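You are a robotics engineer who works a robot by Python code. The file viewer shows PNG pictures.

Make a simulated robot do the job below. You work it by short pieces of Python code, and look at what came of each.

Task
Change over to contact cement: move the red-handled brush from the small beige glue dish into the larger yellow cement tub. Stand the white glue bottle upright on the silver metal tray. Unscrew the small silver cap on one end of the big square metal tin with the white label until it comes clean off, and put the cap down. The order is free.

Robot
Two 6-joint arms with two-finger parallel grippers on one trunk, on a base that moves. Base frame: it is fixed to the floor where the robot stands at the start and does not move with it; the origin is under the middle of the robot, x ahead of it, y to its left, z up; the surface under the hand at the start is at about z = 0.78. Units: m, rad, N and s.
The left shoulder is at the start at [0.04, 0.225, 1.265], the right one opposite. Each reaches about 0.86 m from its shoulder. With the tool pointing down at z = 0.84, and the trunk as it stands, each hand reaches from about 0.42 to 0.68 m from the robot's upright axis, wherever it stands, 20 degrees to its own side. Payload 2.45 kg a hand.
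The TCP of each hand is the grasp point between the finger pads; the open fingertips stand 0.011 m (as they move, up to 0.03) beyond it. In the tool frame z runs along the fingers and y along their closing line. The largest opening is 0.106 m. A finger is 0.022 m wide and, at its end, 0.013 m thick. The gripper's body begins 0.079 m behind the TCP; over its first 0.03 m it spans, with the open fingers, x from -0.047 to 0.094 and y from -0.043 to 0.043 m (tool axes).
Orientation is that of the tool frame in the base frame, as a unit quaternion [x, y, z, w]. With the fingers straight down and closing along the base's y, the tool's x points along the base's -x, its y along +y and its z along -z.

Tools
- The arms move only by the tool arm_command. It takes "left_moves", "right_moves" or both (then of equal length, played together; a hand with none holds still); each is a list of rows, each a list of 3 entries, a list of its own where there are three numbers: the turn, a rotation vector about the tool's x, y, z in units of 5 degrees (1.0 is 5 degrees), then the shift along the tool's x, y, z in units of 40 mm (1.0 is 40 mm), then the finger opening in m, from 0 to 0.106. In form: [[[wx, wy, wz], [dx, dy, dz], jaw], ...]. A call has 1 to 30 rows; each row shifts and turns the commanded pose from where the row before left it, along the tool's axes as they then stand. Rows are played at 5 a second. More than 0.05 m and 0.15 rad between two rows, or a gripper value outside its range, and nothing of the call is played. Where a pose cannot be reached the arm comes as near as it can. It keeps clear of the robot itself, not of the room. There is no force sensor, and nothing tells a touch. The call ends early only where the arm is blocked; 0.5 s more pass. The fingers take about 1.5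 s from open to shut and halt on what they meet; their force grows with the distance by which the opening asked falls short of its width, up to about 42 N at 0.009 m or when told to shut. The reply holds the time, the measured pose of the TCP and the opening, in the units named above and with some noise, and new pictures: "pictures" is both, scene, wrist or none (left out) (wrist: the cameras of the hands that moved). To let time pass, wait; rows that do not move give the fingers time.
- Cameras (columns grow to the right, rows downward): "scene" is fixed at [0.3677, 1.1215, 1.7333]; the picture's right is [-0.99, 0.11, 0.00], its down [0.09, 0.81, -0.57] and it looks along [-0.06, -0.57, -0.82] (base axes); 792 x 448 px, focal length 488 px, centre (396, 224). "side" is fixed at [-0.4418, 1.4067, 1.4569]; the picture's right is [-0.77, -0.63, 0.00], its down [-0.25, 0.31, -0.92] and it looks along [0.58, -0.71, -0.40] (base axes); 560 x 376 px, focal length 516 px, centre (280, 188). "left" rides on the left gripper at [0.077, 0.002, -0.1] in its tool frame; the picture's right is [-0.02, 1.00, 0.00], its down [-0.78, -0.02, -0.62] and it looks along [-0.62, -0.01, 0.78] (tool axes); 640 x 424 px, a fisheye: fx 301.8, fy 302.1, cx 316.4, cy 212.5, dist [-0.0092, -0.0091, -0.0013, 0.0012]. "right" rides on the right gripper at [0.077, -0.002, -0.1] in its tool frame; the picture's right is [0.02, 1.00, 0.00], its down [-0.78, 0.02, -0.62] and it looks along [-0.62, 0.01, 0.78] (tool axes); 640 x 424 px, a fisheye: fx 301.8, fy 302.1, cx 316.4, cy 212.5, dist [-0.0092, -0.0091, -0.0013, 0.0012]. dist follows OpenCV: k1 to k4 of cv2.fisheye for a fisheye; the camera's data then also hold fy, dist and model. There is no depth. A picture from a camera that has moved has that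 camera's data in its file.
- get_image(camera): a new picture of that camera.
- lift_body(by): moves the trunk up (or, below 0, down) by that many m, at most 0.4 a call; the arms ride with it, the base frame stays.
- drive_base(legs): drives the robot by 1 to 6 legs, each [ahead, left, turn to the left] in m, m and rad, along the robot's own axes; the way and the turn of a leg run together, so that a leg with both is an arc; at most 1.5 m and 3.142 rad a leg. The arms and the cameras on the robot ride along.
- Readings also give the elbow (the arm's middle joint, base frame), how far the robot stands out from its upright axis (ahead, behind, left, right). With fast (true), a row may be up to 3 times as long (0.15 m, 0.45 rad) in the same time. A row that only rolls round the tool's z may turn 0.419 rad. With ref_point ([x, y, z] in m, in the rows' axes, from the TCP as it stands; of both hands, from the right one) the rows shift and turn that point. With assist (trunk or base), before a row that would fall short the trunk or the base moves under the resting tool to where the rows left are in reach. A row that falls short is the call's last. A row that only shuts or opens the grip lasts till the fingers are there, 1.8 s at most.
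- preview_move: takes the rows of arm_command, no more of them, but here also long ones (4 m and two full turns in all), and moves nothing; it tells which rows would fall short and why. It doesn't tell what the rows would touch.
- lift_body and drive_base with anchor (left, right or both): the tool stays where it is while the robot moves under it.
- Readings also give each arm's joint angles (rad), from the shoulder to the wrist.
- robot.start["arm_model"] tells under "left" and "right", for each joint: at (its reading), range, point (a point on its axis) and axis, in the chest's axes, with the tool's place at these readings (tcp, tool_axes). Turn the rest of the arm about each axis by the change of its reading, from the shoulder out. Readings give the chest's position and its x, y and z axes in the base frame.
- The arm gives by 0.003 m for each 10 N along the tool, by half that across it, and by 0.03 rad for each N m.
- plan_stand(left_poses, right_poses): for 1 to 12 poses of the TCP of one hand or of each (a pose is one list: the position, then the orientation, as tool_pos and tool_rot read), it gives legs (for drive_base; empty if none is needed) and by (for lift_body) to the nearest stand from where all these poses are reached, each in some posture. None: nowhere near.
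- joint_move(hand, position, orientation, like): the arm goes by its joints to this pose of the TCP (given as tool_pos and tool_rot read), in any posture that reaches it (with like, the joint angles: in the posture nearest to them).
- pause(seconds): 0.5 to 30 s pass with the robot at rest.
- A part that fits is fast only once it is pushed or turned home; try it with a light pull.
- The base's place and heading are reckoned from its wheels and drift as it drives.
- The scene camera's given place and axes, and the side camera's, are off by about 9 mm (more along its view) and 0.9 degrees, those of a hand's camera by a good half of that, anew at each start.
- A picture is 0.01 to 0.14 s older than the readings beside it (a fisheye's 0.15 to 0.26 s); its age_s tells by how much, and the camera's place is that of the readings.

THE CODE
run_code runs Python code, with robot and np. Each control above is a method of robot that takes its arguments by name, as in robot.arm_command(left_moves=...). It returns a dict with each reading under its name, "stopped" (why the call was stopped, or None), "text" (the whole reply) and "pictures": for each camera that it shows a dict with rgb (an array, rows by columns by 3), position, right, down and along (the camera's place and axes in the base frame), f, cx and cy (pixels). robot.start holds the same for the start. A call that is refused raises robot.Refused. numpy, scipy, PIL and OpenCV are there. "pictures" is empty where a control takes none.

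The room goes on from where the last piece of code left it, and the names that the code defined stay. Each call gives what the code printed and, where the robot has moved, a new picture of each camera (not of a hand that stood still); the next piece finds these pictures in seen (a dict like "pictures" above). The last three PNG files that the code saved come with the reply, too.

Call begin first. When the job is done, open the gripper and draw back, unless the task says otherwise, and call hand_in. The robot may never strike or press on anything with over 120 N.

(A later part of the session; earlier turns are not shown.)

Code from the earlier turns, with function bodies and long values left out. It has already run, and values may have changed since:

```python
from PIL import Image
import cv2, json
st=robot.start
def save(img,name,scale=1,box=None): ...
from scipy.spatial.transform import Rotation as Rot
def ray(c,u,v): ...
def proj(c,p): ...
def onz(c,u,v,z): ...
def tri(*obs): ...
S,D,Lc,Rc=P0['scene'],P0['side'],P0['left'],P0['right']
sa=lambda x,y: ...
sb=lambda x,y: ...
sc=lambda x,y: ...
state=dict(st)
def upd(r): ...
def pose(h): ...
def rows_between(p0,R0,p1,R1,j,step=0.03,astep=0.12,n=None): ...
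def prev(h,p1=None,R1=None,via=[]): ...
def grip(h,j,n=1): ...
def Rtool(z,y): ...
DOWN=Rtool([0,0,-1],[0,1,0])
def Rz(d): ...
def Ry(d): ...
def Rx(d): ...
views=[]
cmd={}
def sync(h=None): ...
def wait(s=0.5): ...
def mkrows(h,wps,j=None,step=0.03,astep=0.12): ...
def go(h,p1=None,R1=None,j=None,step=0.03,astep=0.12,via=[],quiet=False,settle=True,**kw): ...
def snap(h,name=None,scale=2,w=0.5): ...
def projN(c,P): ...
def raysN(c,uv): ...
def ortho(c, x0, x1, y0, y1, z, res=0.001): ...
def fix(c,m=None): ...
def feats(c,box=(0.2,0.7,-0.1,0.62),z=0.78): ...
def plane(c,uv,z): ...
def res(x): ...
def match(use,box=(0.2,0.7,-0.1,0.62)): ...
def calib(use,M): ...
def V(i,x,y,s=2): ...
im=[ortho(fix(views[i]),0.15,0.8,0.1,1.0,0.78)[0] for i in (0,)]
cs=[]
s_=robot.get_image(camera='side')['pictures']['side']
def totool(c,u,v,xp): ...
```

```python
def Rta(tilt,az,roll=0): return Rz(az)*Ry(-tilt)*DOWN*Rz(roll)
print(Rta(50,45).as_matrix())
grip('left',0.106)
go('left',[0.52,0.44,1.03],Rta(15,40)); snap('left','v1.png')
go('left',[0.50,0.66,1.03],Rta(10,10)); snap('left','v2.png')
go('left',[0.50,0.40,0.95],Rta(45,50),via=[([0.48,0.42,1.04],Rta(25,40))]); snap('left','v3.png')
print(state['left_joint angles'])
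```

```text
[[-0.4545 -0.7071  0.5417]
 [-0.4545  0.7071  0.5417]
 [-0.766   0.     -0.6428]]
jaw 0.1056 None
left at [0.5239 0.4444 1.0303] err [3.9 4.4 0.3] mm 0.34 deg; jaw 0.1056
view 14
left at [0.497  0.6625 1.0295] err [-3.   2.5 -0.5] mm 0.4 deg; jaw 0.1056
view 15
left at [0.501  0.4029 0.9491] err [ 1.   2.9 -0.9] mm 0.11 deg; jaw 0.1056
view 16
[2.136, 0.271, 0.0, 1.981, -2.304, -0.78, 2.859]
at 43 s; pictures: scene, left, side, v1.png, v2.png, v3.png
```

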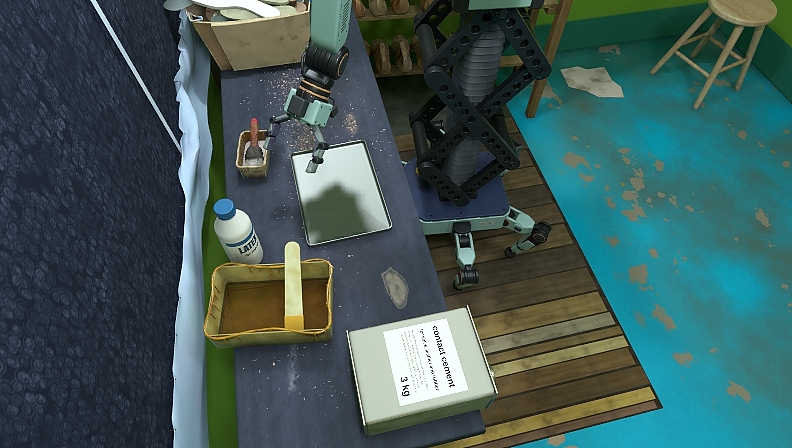

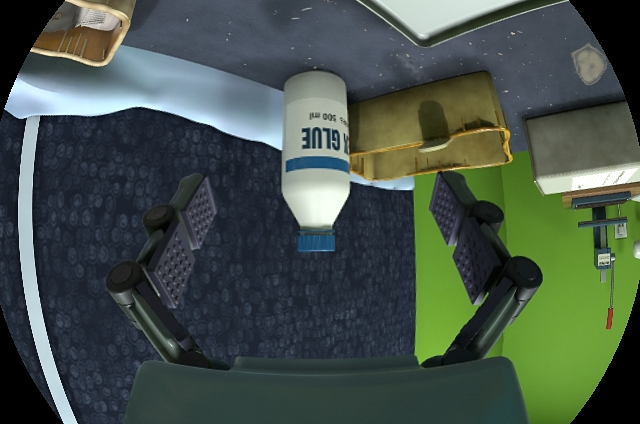

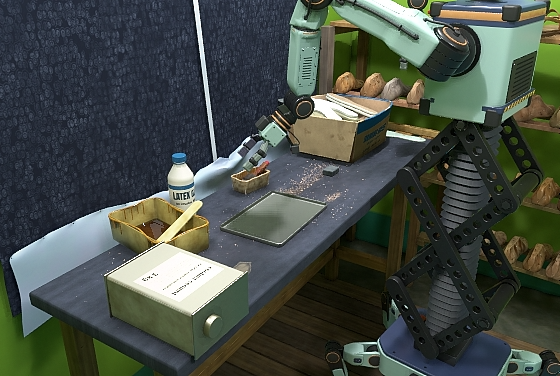

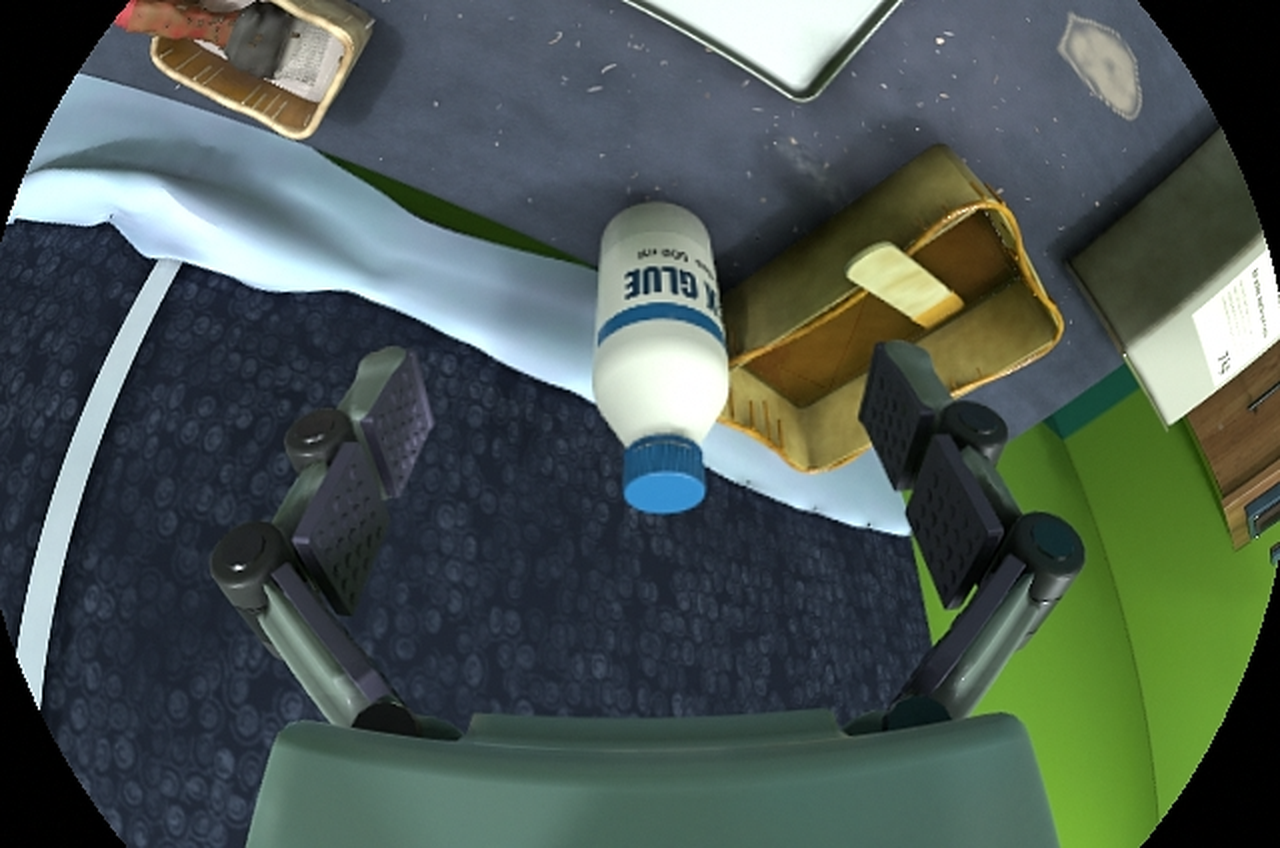

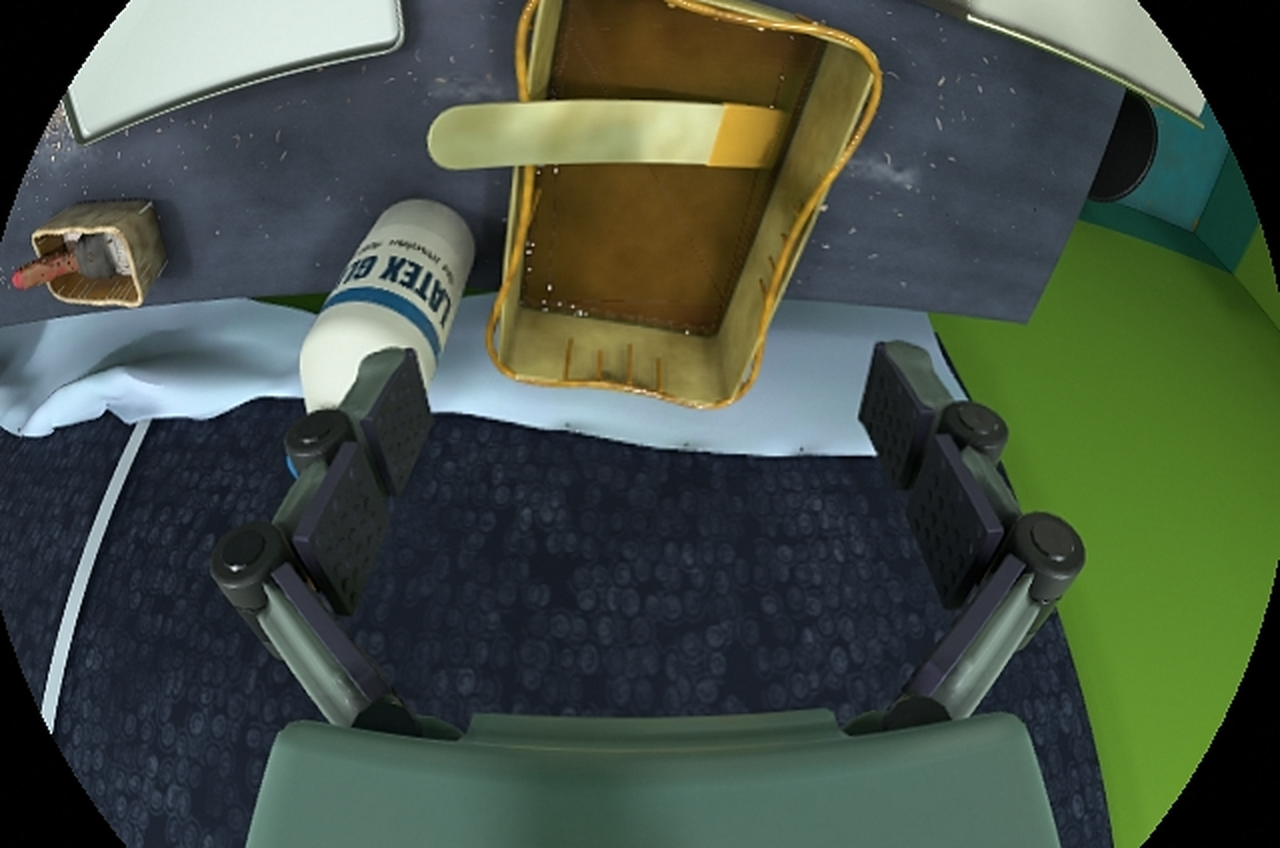

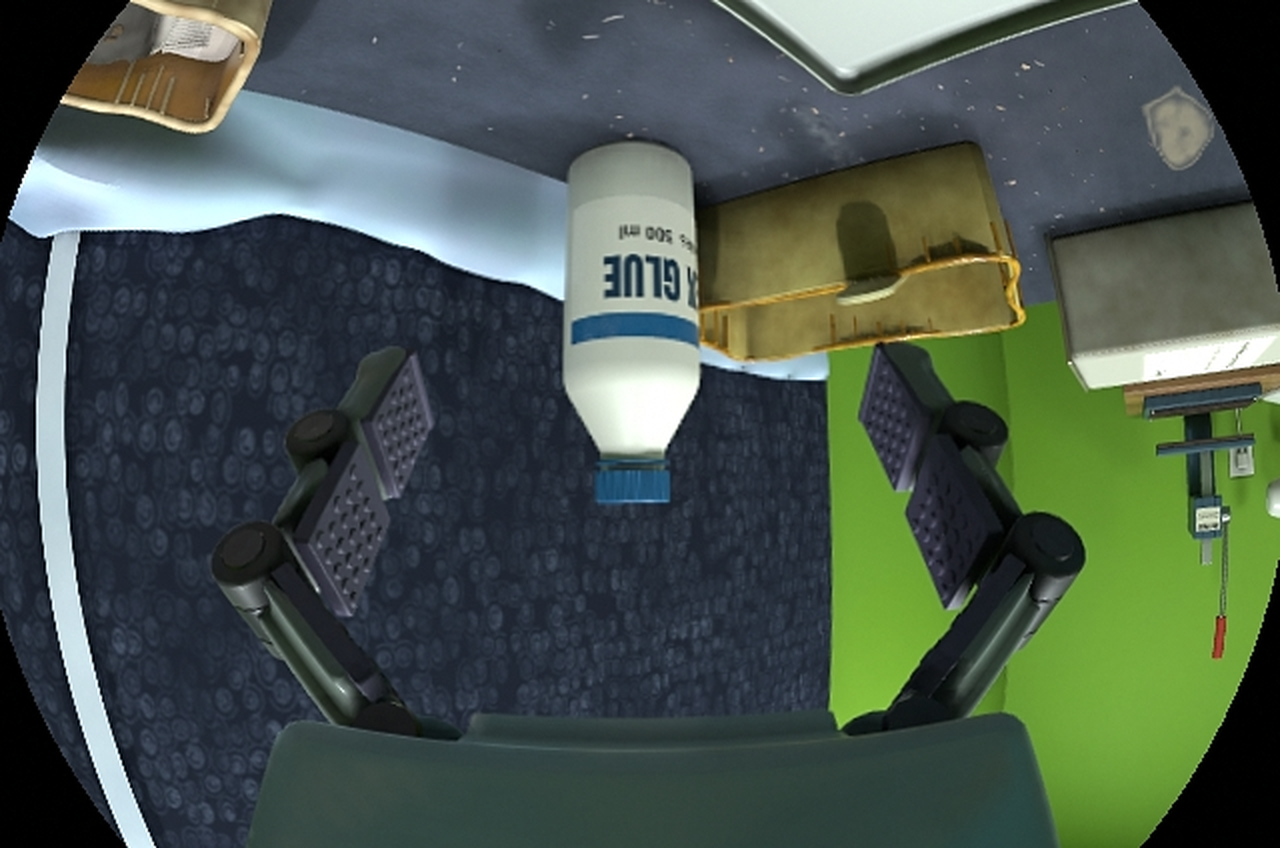

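```python
capc,e=tri(V(0,753,525),V(2,1166,544),V(14,665,492),V(16,632,500)); print('cap top',capc,e)
def closest_on_vertical(c,u,v,xy):
    o,d=ray(c,u,v); t=((np.array(xy)-o[:2])@d[:2])/(d[:2]@d[:2]); p=o+t*d; return p,np.linalg.norm(p[:2]-xy)
for uv in [(565,380),(700,380),(567,200),(694,200),(596,485),(670,485),(600,455)]: print(uv,closest_on_vertical(*V(16,*uv),capc[:2]))
print('tub corners')
print(tri(V(14,1000,205),V(16,1017,262),V(0,858,197)))
print(tri(V(14,1058,335),V(15,872,55),V(16,1022,320),V(0,1028,222)))
print(tri(V(14,812,470),V(15,735,402),V(16,745,358)))
print(tri(V(15,495,365),V(0,805,458)))
print('stick tip',tri(V(15,430,138),V(14,858,255),V(0,800,303)))
print('cement corner',tri(V(15,718,335),V(14,800,407)))
print('stick at cement',tri(V(15,783,110),V(0,965,257)),tri(V(15,765,168),V(0,962,292)))
AM=st['arm_model']
def fk(h,q,full=False):
    m=AM[h]; R=np.eye(3); t=np.zeros(3); pts=[];axs=[]
    for i in range(7):
        a=np.array(m['axis'][i],float); p=np.array(m['point'][i],float)
        pts.append(R@p+t); axs.append(R@a)
        if i==2: continue
        Ri=Rot.from_rotvec(a/np.linalg.norm(a)*(q[i]-m['at'][i])).as_matrix()
        t=R@(p-Ri@p)+t; R=R@Ri
    P=R@np.array(m['tcp'])+t; RR=R@Rot.from_matrix(np.array(m['tool_axes']).T).as_matrix()
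    return (P,RR,np.array(pts),np.array(axs)) if full else (P,RR)
def chest(): return np.array(state['chest position']),np.array(state['chest axes']).T
idx=[0,1,3,4,5,6]
def ik(h,p,R,q0,ch=None,it=60):
    cp,cR=ch or chest(); p=cR.T@(np.array(p)-cp); Rm=cR.T@R.as_matrix(); q=np.array(q0,float)
    for _ in range(it):
        P,RR,pts,axs=fk(h,q,True)
        e=np.r_[p-P,Rot.from_matrix(Rm@RR.T).as_rotvec()*0.3]
        if np.linalg.norm(e)<1e-5: break
        J=np.array([np.r_[np.cross(axs[i],P-pts[i]),axs[i]*0.3] for i in idx]).T
        dq=np.linalg.solve(J.T@J+1e-5*np.eye(6),J.T@e); n=np.abs(dq).max()
        q[idx]+=dq*min(1,0.3/n)
    return q,np.linalg.norm(e)
def margin(h,q):
    r=np.array(AM[h]['range']); return np.minimum(q-r[:,0],r[:,1]-q)[idx]
def simpath(h,wps,q0=None,start=None,ch=None,verbose=True):
    q=np.array(state[h+'_joint angles'] if q0 is None else q0,float); p,R=start or cmd[h]; out=[]
    for p1,R1 in wps:
        p1=p if p1 is None else np.array(p1,float); R1=R if R1 is None else R1
        dR=(R.inv()*R1).as_rotvec(); n=max(2,int(max(np.linalg.norm(p1-p)/0.015,np.linalg.norm(dR)/0.05))); mm=9;me=0;ms=9;mj=0
        for k in range(1,n+1):
            q2,e=ik(h,p+(p1-p)*k/n,R*Rot.from_rotvec(dR*k/n),q,ch); mj=max(mj,np.abs(q2-q).max()); q=q2
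            mm=min(mm,margin(h,q).min()); me=max(me,e); ms=min(ms,abs(q[5]))
        if verbose: print(np.round(q,2),'margin %.2f err %.4f min|j6| %.2f maxstep %.2f'%(mm,me,ms,mj))
        out.append((q.copy(),mm,me,ms,mj)); p,R=p1,R1
    return out
P,RR=fk('left',state['left_joint angles']); cp,cR=chest(); print(cp+cR@P,pose('left')[0])
for tilt,az in [(45,50),(45,30),(60,30),(70,35),(30,40),(75,45)]:
    print(tilt,az); R=Rta(tilt,az); g=np.r_[capc[:2],0.89]; z=R.apply([0,0,1])
    simpath('left',[(g-0.12*z,R),(g,R),(g+[0,0,0.05],R),([0.44,0.39,0.94],R),([0.44,0.39,0.89],R),(np.array([0.44,0.39,0.89])-0.11*z,R)])
```

```text
cap top [0.6208 0.5397 0.9687] [0.0006, 0.0037, 0.0024, 0.002]
(565, 380) (array([0.6452, 0.5133, 0.9082]), np.float64(0.035917948543517306))
(700, 380) (array([0.5923, 0.5591, 0.9088]), np.float64(0.03443825350939205))
(567, 200) (array([0.6459, 0.5124, 0.8038]), np.float64(0.03711456996626247))
(694, 200) (array([0.5918, 0.5594, 0.8044]), np.float64(0.03506139151721521))
(596, 485) (array([0.635 , 0.5259, 0.9623]), np.float64(0.019874764879572147))
(670, 485) (array([0.6065, 0.5506, 0.9626]), np.float64(0.018000864564800646))
(600, 455) (array([0.6336, 0.5274, 0.9469]), np.float64(0.017758011799064125))
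tub corners
(array([0.4311, 0.6139, 0.8605]), [0.003, 0.0028, 0.002])
(array([0.4389, 0.7613, 0.8514]), [0.0034, 0.0015, 0.0014, 0.0015])
(array([0.6749, 0.758 , 0.8465]), [0.0013, 0.0027, 0.004])
(array([0.6541, 0.6045, 0.8603]), [0.0026, 0.0026])
stick tip (array([0.5069, 0.5751, 0.8749]), [0.0014, 0.0022, 0.0013])
cement corner (array([0.6688, 0.7525, 0.7835]), [0.0009, 0.0009])
stick at cement (array([0.4912, 0.7425, 0.8005]), [0.0005, 0.0005]) (array([0.52  , 0.7381, 0.8155]), [0.0019, 0.0019])
[0.5008 0.4041 0.9498] [0.4997 0.4028 0.95  ]
45 50
[ 2.14  0.43  0.    1.7  -2.17 -0.64  2.47] margin 0.20 err 0.0000 min|j6| 0.64 maxstep 0.07
[ 1.76  0.43  0.    1.18 -2.01 -0.41  2.32] margin 0.54 err 0.0000 min|j6| 0.41 maxstep 0.08
[ 1.91  0.46  0.    1.29 -1.97 -0.45  2.21] margin 0.71 err 0.0000 min|j6| 0.42 maxstep 0.05
[ 2.13  0.28  0.    2.18 -2.44 -0.93  3.04] margin -0.04 err 0.0000 min|j6| 0.48 maxstep 0.09
[ 1.96  0.24  0.    2.08 -2.49 -0.94  3.15] margin -0.14 err 0.0000 min|j6| 0.93 maxstep 0.06
[ 2.22 -0.11  0.    2.4  -2.36 -0.85  3.39] margin -0.39 err 0.0000 min|j6| 0.85 maxstep 0.08
45 30
[ 2.26  0.77  0.    1.81 -2.68 -0.56  2.33] margin 0.18 err 0.0000 min|j6| 0.56 maxstep 0.08
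[ 1.81  0.56  0.    1.26 -2.88 -0.28  2.79] margin -0.01 err 0.0000 min|j6| 0.28 maxstep 0.08
[ 1.97  0.6   0.    1.36 -2.67 -0.28  2.5 ] margin 0.05 err 0.0000 min|j6| 0.28 maxstep 0.10
[ 2.18  0.63  0.    2.25 -2.87 -1.    2.74] margin -0.01 err 0.0000 min|j6| 0.33 maxstep 0.08
[ 1.98  0.52  0.    2.15 -2.94 -1.02  2.93] margin -0.08 err 0.0000 min|j6| 1.01 maxstep 0.07
[ 2.23  0.62  0.    2.53 -2.86 -1.23  2.79] margin -0.07 err 0.0000 min|j6| 1.05 maxstep 0.06
60 30
[ 2.07  0.73  0.    1.9  -3.09 -0.97  2.76] margin -0.23 err 0.0000 min|j6| 0.82 maxstep 0.10
[ 1.72  0.54  0.    1.32 -3.09 -0.67  3.03] margin -0.23 err 0.0000 min|j6| 0.67 maxstep 0.10
[ 1.9   0.59  0.    1.45 -3.06 -0.65  2.9 ] margin -0.22 err 0.0000 min|j6| 0.65 maxstep 0.06
[ 1.98  0.49  0.    2.26 -2.99 -1.39  2.98] margin -0.19 err 0.0000 min|j6| 0.70 maxstep 0.07
[ 1.8   0.39  0.    2.13 -2.98 -1.4   3.11] margin -0.12 err 0.0000 min|j6| 1.40 maxstep 0.06
[ 1.84  0.25  0.    2.49 -2.86 -1.69  3.26] margin -0.26 err 0.0000 min|j6| 1.44 maxstep 0.06
70 35
[ 1.86  0.52  0.    1.85 -2.98 -1.26  3.  ] margin -0.12 err 0.0000 min|j6| 0.83 maxstep 0.08
[ 1.63  0.46  0.    1.29 -2.95 -0.9   3.05] margin -0.12 err 0.0000 min|j6| 0.90 maxstep 0.08
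[ 1.8   0.52  0.    1.43 -2.97 -0.9   2.96] margin -0.11 err 0.0000 min|j6| 0.90 maxstep 0.06
[ 1.83  0.29  0.    2.19 -2.81 -1.6   3.19] margin -0.19 err 0.0000 min|j6| 0.95 maxstep 0.07
[ 1.67  0.23  0.    2.05 -2.78 -1.59  3.26] margin -0.26 err 0.0000 min|j6| 1.59 maxstep 0.06
[ 1.66 -0.09  0.    2.35 -2.48 -1.76  3.58] margin -0.58 err 0.0000 min|j6| 1.62 maxstep 0.07
30 40
[ 2.23  0.6   0.    1.53 -1.45 -0.41  1.44] margin 0.25 err 0.0000 min|j6| 0.41 maxstep 0.27
[ 1.78  0.5   0.    1.04 -0.79 -0.27  0.9 ] margin 0.79 err 0.0000 min|j6| 0.27 maxstep 0.14
[ 1.93  0.53  0.    1.14 -0.89 -0.33  0.94] margin 0.91 err 0.0000 min|j6| 0.29 maxstep 0.05
[ 2.28  0.56  0.    2.15 -2.39 -0.66  2.54] margin 0.36 err 0.0000 min|j6| 0.31 maxstep 0.19
[ 2.1   0.49  0.    2.07 -2.55 -0.64  2.76] margin 0.24 err 0.0000 min|j6| 0.64 maxstep 0.08
[ 2.45  0.52  0.    2.38 -2.33 -0.74  2.57] margin 0.14 err 0.0000 min|j6| 0.66 maxstep 0.05
75 45
[ 1.75  0.28  0.    1.73 -2.62 -1.32  3.09] margin -0.09 err 0.0000 min|j6| 0.84 maxstep 0.06
[ 1.56  0.36  0.    1.2  -2.65 -0.99  2.98] margin -0.07 err 0.0000 min|j6| 0.99 maxstep 0.08
[ 1.72  0.41  0.    1.36 -2.68 -1.01  2.93] margin 0.04 err 0.0000 min|j6| 1.00 maxstep 0.06
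[ 1.78  0.09  0.    2.11 -2.46 -1.57  3.34] margin -0.34 err 0.0000 min|j6| 1.06 maxstep 0.07
[ 1.63  0.07  0.    1.96 -2.45 -1.57  3.36] margin -0.35 err 0.0000 min|j6| 1.57 maxstep 0.05
[ 1.64 -0.36  0.    2.2  -2.08 -1.54  3.66] margin -0.65 err 0.0000 min|j6| 1.54 maxstep 0.08
at 43 s; pictures: none, as the robot has not moved
```

```python
BOT=np.array([0.6215,0.539,0.892])
Rb=Rta(65,42); zb=Rb.apply([0,0,1]); g=BOT-0.006*zb
pre0=np.array([0.52,0.44,1.10])
q,e=ik('left',pre0,Rb,[2.1,0.4,0,1.8,0.3,0.9,-0.2]); print(q,e)
TR=np.array([0.415,0.38,0.892]); Rb2=Rta(65,35); zb2=Rb2.apply([0,0,1]); g2=TR-0.006*zb2
simpath('left',[(g-0.12*zb,Rb),(g,Rb),(g+[0,0,0.05],Rb),(g2+[0,0,0.05],Rb2),(g2,Rb2),(g2-0.08*zb2,Rb2),(g2-0.08*zb2+[0,0,0.15],Rb2)],q0=q,start=(pre0,Rb))
qpre=q
print(totool(views[10],106,280,0.012),totool(views[10],143,220,0.012))
```

```text
[ 2.4685  0.5055  0.      2.1735  0.5736  1.1148 -0.4968] 8.953525190768464e-09
[ 1.94  0.41  0.    1.86  0.42  1.14 -0.17] margin 0.36 err 0.0000 min|j6| 1.12 maxstep 0.05
[ 1.69  0.42  0.    1.32  0.42  0.81 -0.21] margin 0.71 err 0.0000 min|j6| 0.81 maxstep 0.08
[ 1.85  0.47  0.    1.45  0.42  0.82 -0.29] margin 0.84 err 0.0000 min|j6| 0.82 maxstep 0.06
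[1.88 0.29 0.   2.31 0.34 1.58 0.07] margin 0.20 err 0.0000 min|j6| 0.87 maxstep 0.07
[1.71 0.23 0.   2.17 0.36 1.58 0.14] margin 0.24 err 0.0000 min|j6| 1.58 maxstep 0.06
[ 1.71 -0.03  0.    2.4   0.57  1.71  0.39] margin 0.11 err 0.0000 min|j6| 1.61 maxstep 0.07
[ 2.33 -0.07  0.    2.77  0.57  1.47  0.3 ] margin -0.26 err 0.0000 min|j6| 1.47 maxstep 0.08
[ 0.012  -0.0708 -0.0566] [ 0.012  -0.0699 -0.0254]
at 43 s; pictures: none, as the robot has not moved
```

```python
go('left',[0.47,0.42,1.10],Rta(40,45))
r=upd(robot.joint_move(hand='left',position=[0.50,0.43,1.10],orientation=list(map(float,Rb.as_quat())),like=list(map(float,qpre)))); print(r['stopped'],state['left_joint angles'],pose('left')[0])
wait(0.5); sync('left')
go('left',g-0.11*zb,Rb); c=snap('left')
def draw(c,pts,name,scale=2,box=None):
    cc=fix(c) if 'hand' in c else c
    im=cv2.resize(np.ascontiguousarray(c['rgb']),None,fx=scale,fy=scale,interpolation=cv2.INTER_CUBIC)
    for u,v in projN(cc,np.array(pts)): cv2.circle(im,(int(round((u+.5)*scale-.5)),int(round((v+.5)*scale-.5))),1,(255,0,0),-1)
    if box: im=im[int(box[1]*scale):int(box[3]*scale),int(box[0]*scale):int(box[2]*scale)]
    Image.fromarray(im).save(name)
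def circ(c,r,n=(0,0,1),k=40):
    n=np.array(n,float);n/=np.linalg.norm(n);a=np.cross(n,[0.3,0.5,0.81]);a/=np.linalg.norm(a);b=np.cross(n,a);t=np.linspace(0,2*np.pi,k,endpoint=False)
    return np.array(c)+r*(np.outer(np.cos(t),a)+np.outer(np.sin(t),b))
draw(c,np.r_[circ([*BOT[:2],0.78],0.0355),circ([*BOT[:2],0.892],0.0355),circ([*BOT[:2],0.9687],0.019)],'v1.png')
```

```text
left at [0.4719 0.4236 1.1008] err [1.9 3.6 0.8] mm 0.43 deg; jaw 0.1056
None [2.492, 0.508, 0.0, 2.248, 0.571, 1.162, -0.473] [0.4997 0.4314 1.1003]
left at [0.542  0.4689 0.9428] err [-1.4  0.2  1.8] mm 0.36 deg; jaw 0.1056
view 17
at 53 s; pictures: scene, left, side, v1.png
```

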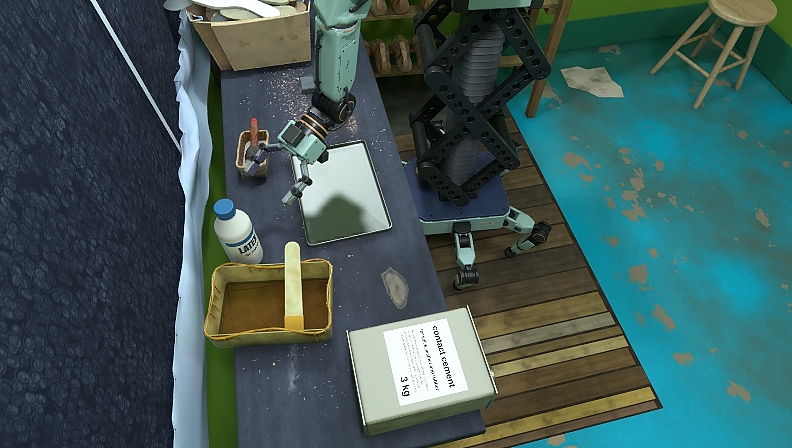

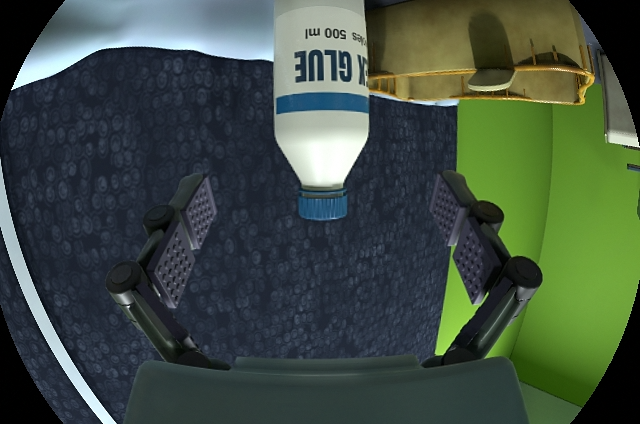

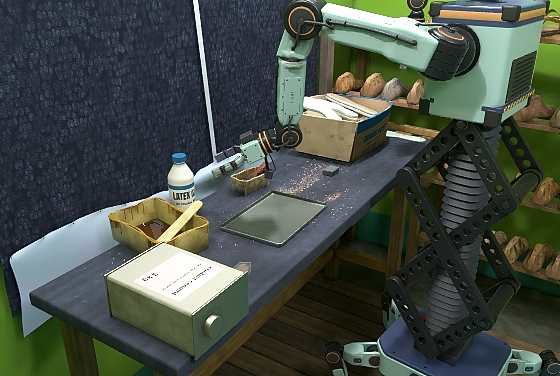

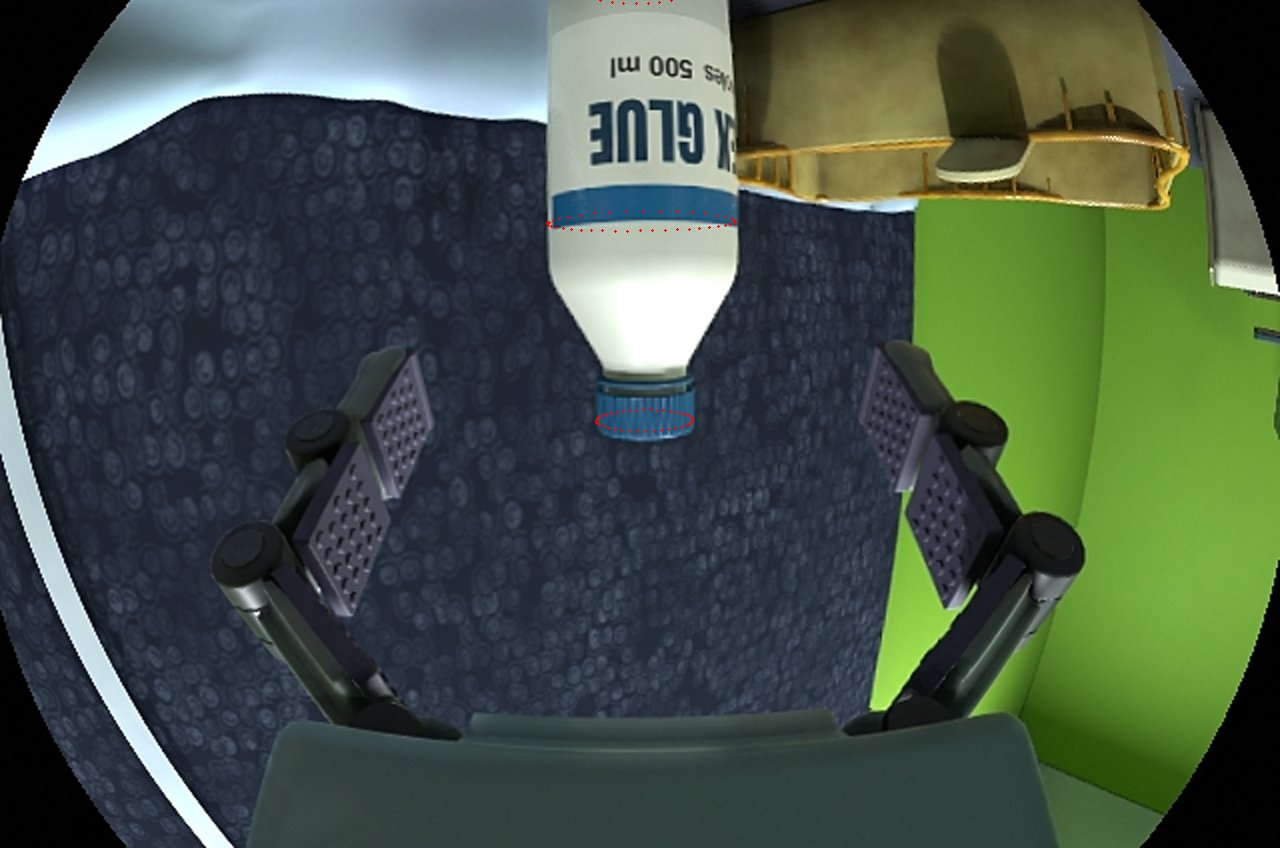

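```python
go('left',g,Rb,step=0.015); c=snap('left')
draw(c,np.r_[circ([*BOT[:2],0.892],0.0355),circ([*BOT[:2],0.9687],0.019)],'v1.png')
s_=robot.get_image(camera='scene')['pictures']['scene']; save(s_['rgb'],'s.png',4,(180,130,400,330))
```

```text
left at [0.6161 0.5348 0.8952] err [-1.4 -0.6  0.7] mm 0.34 deg; jaw 0.1056
view 18
at 55 s; pictures: scene, left, side, v1.png, s.png
```

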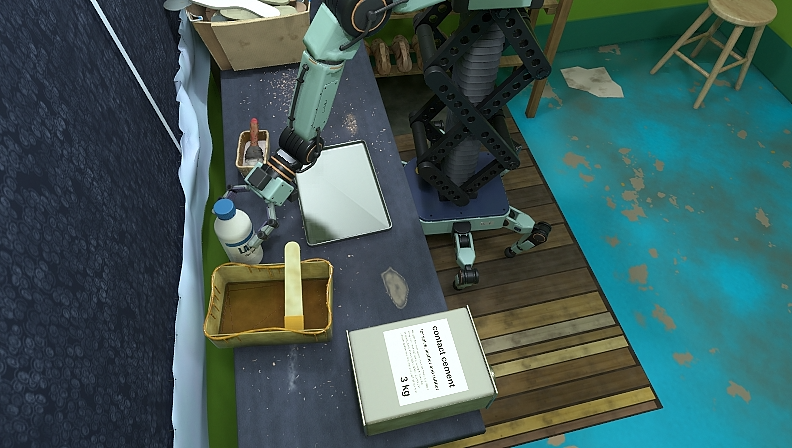

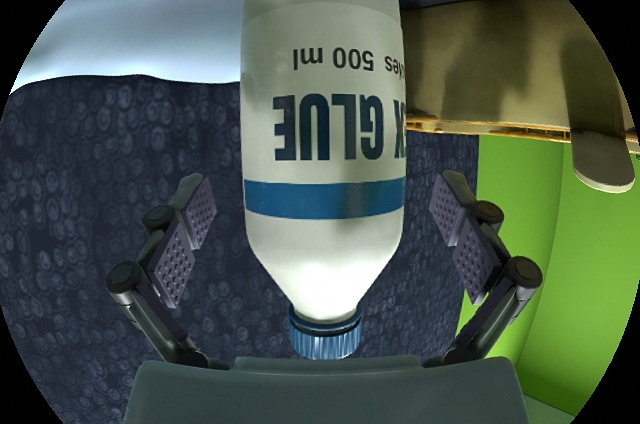

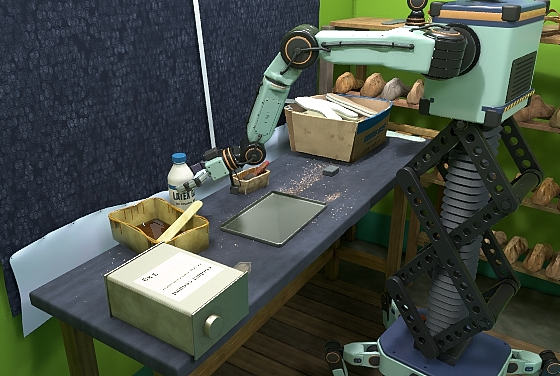

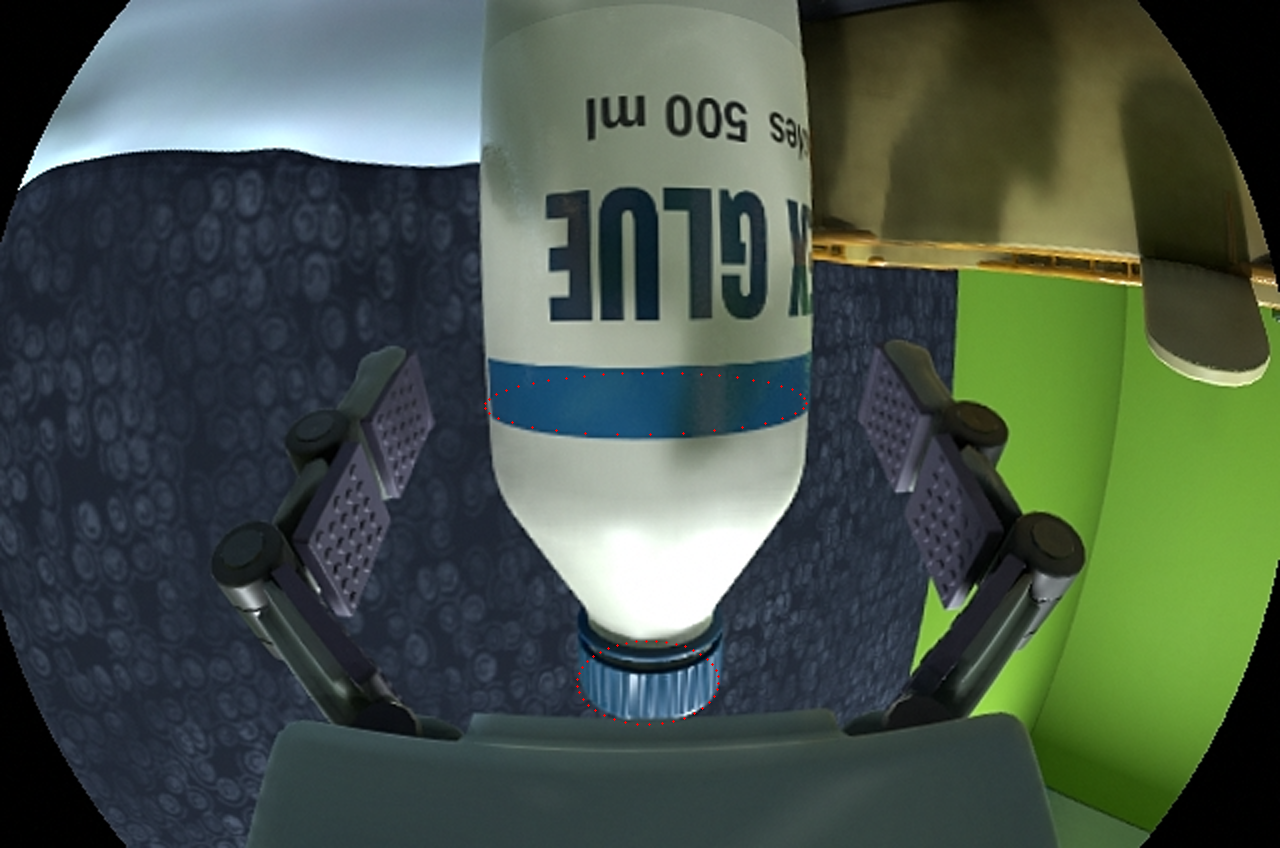

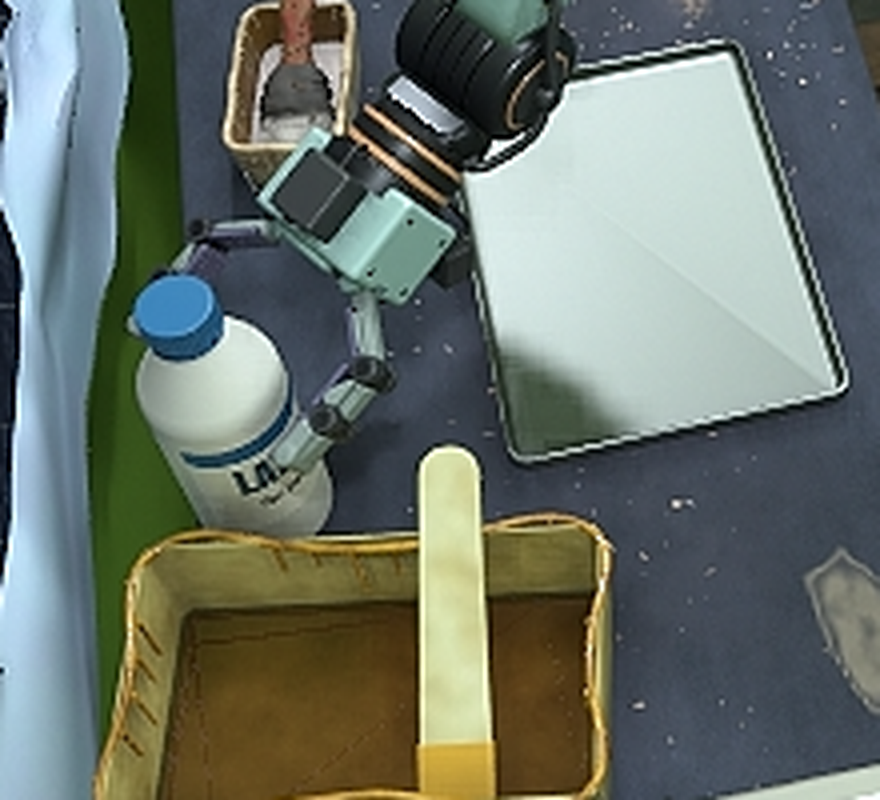

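```python
grip('left',0.08); grip('left',0.063); c=snap('left','v1.png',1.5)
pg=pose('left'); print(pg[0])
go('left',g+[0,0,0.035],Rb,step=0.01); c=snap('left','v2.png',1.5)
```

```text
jaw 0.0799 None
jaw 0.0695 None
view 19
[0.6162 0.5342 0.8949]
left at [0.6182 0.5347 0.9309] err [ 0.7 -0.7  1.4] mm 0.36 deg; jaw 0.0695
view 20
at 59 s; pictures: scene, left, side, v1.png, v2.png
```

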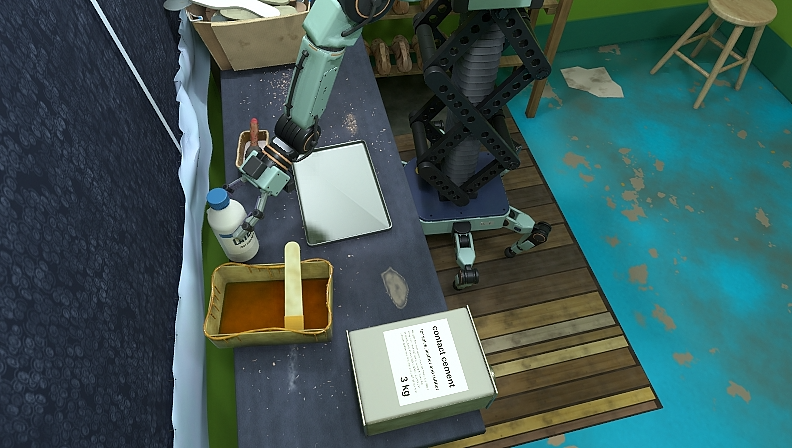

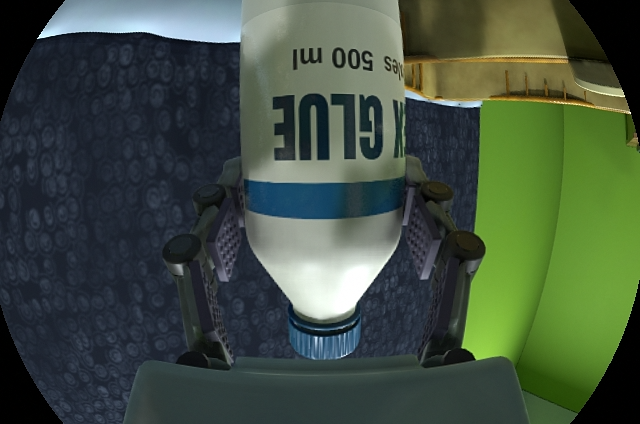

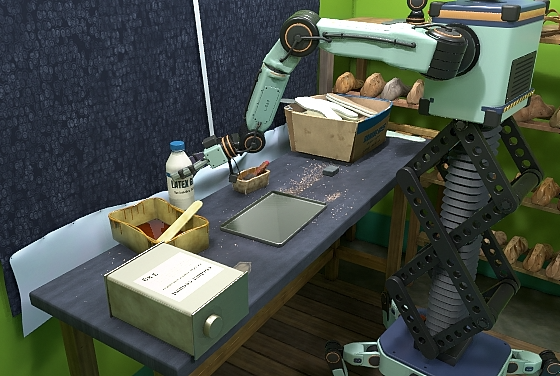

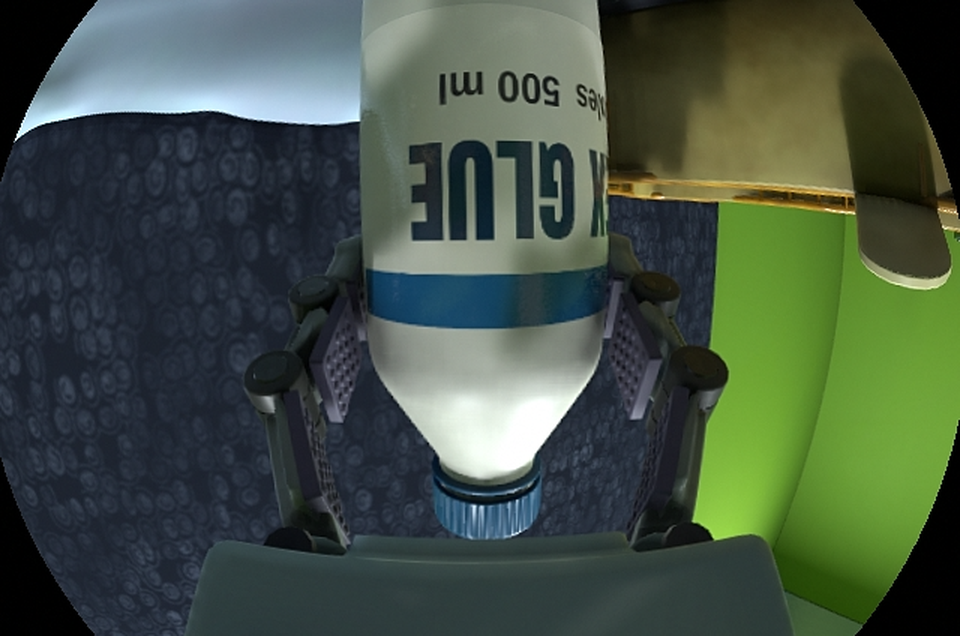

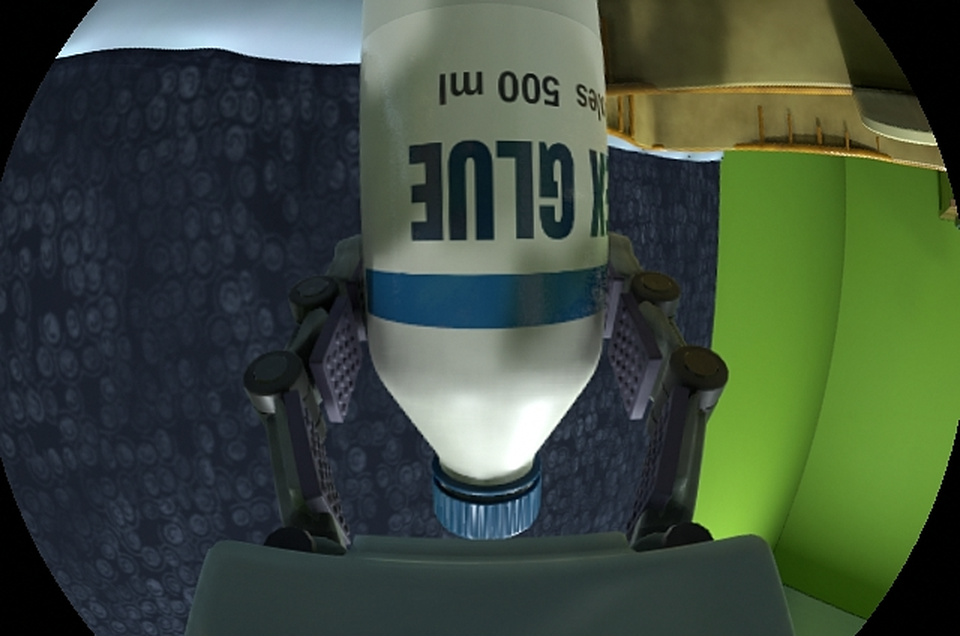

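```python
TR=np.array([0.425,0.39,0.892]); Rb2=Rta(65,35); zb2=Rb2.apply([0,0,1]); g2=TR-0.006*zb2
go('left',g2+[0,0,0.04],Rb2,via=[(g+[-0.03,-0.04,0.045],Rb)],step=0.02)
go('left',g2+[0,0,0.010],Rb2,step=0.01); c=snap('left','v1.png',1.5)
print(state['left_tool_pos'], (pose('left')[1]*pg[1].inv()).as_rotvec(degrees=True))
s_=robot.get_image(camera='side')['pictures']['side']; save(s_['rgb'],'s.png',4,(180,100,400,280))
```

```text
left at [0.4246 0.3866 0.9326] err [ 4.1 -0.3 -1.9] mm 0.3 deg; jaw 0.0695
left at [0.42   0.387  0.9027] err [-0.5  0.1 -1.8] mm 0.37 deg; jaw 0.0695
view 21
[0.4199, 0.387, 0.9026] [ 0.0681  0.2852 -6.8235]
at 64 s; pictures: scene, left, side, v1.png, s.png
```

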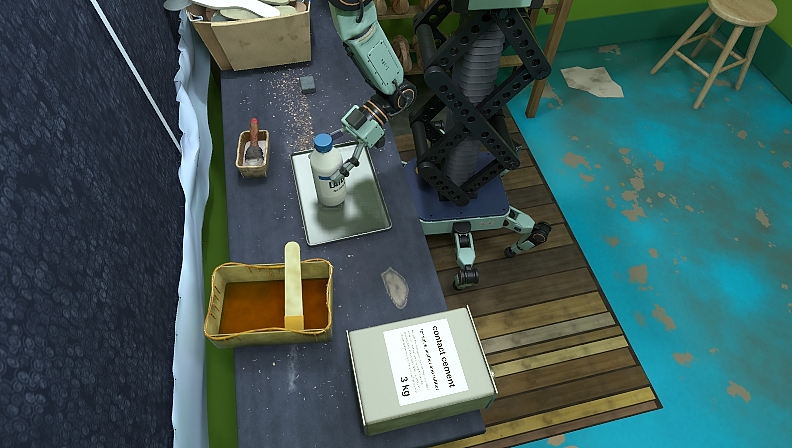

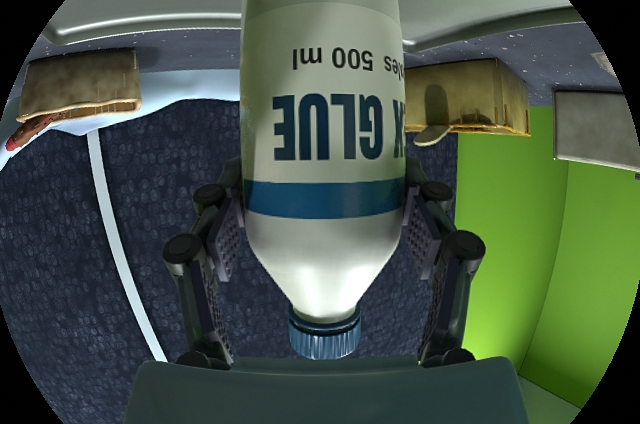

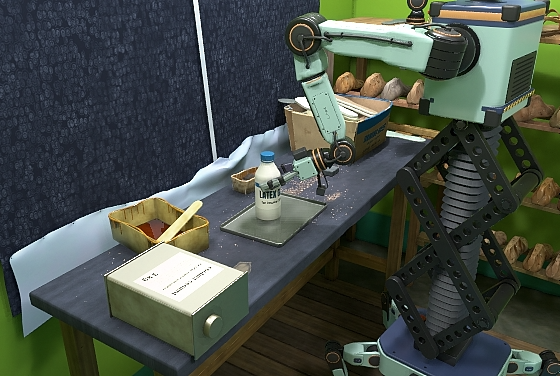

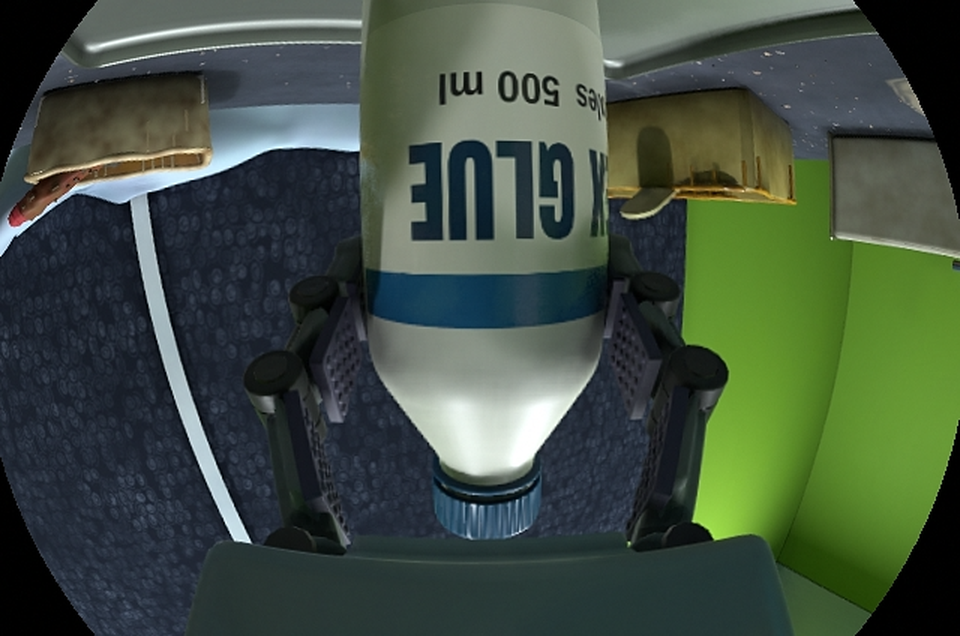

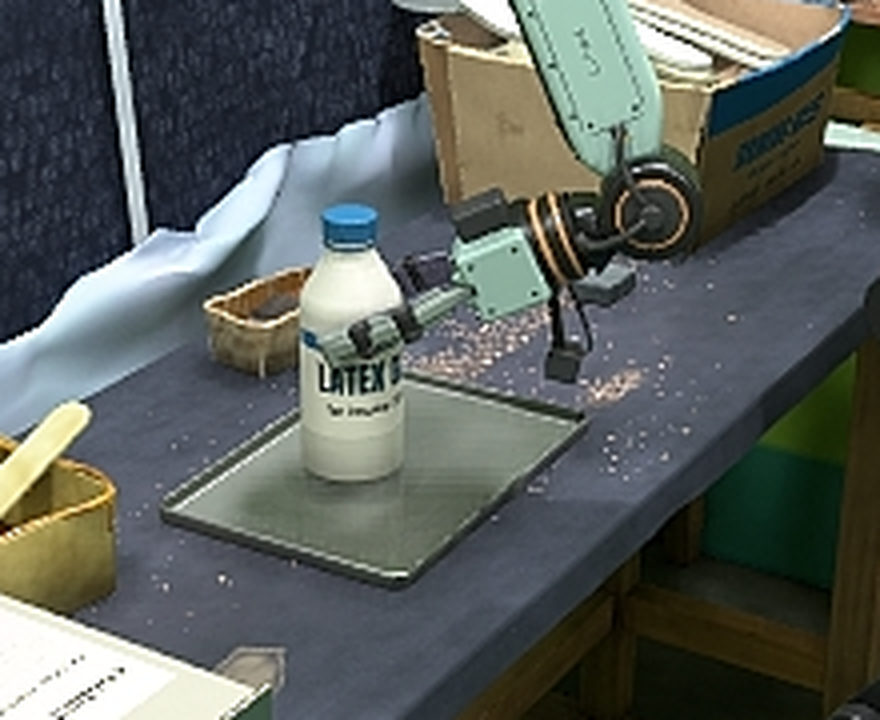

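```python
for dz in (0.007,0.005,0.003,0.002):
    go('left',g2+[0,0,dz],Rb2,quiet=True); wait(0.5)
    print(dz,state['left_tool_pos'],np.round((pose('left')[1]*Rb2.inv()).as_rotvec(degrees=True),2),state['left_gripper_width'])
c=snap('left','v1.png',1.5)
s_=robot.get_image(camera='side')['pictures']['side']; save(s_['rgb'],'s.png',4,(180,100,400,280))
```

```text
0.007 [0.4208, 0.3879, 0.9009] [0.2  0.08 0.2 ] 0.0695
0.005 [0.4221, 0.3875, 0.8979] [0.28 0.01 0.09] 0.0695
0.003 [0.4214, 0.3872, 0.9003] [ 0.62 -0.22  0.13] 0.0695
0.002 [0.4214, 0.3871, 0.9003] [ 0.62 -0.22  0.13] 0.0695
view 22
at 69 s; pictures: scene, left, side, v1.png, s.png
```

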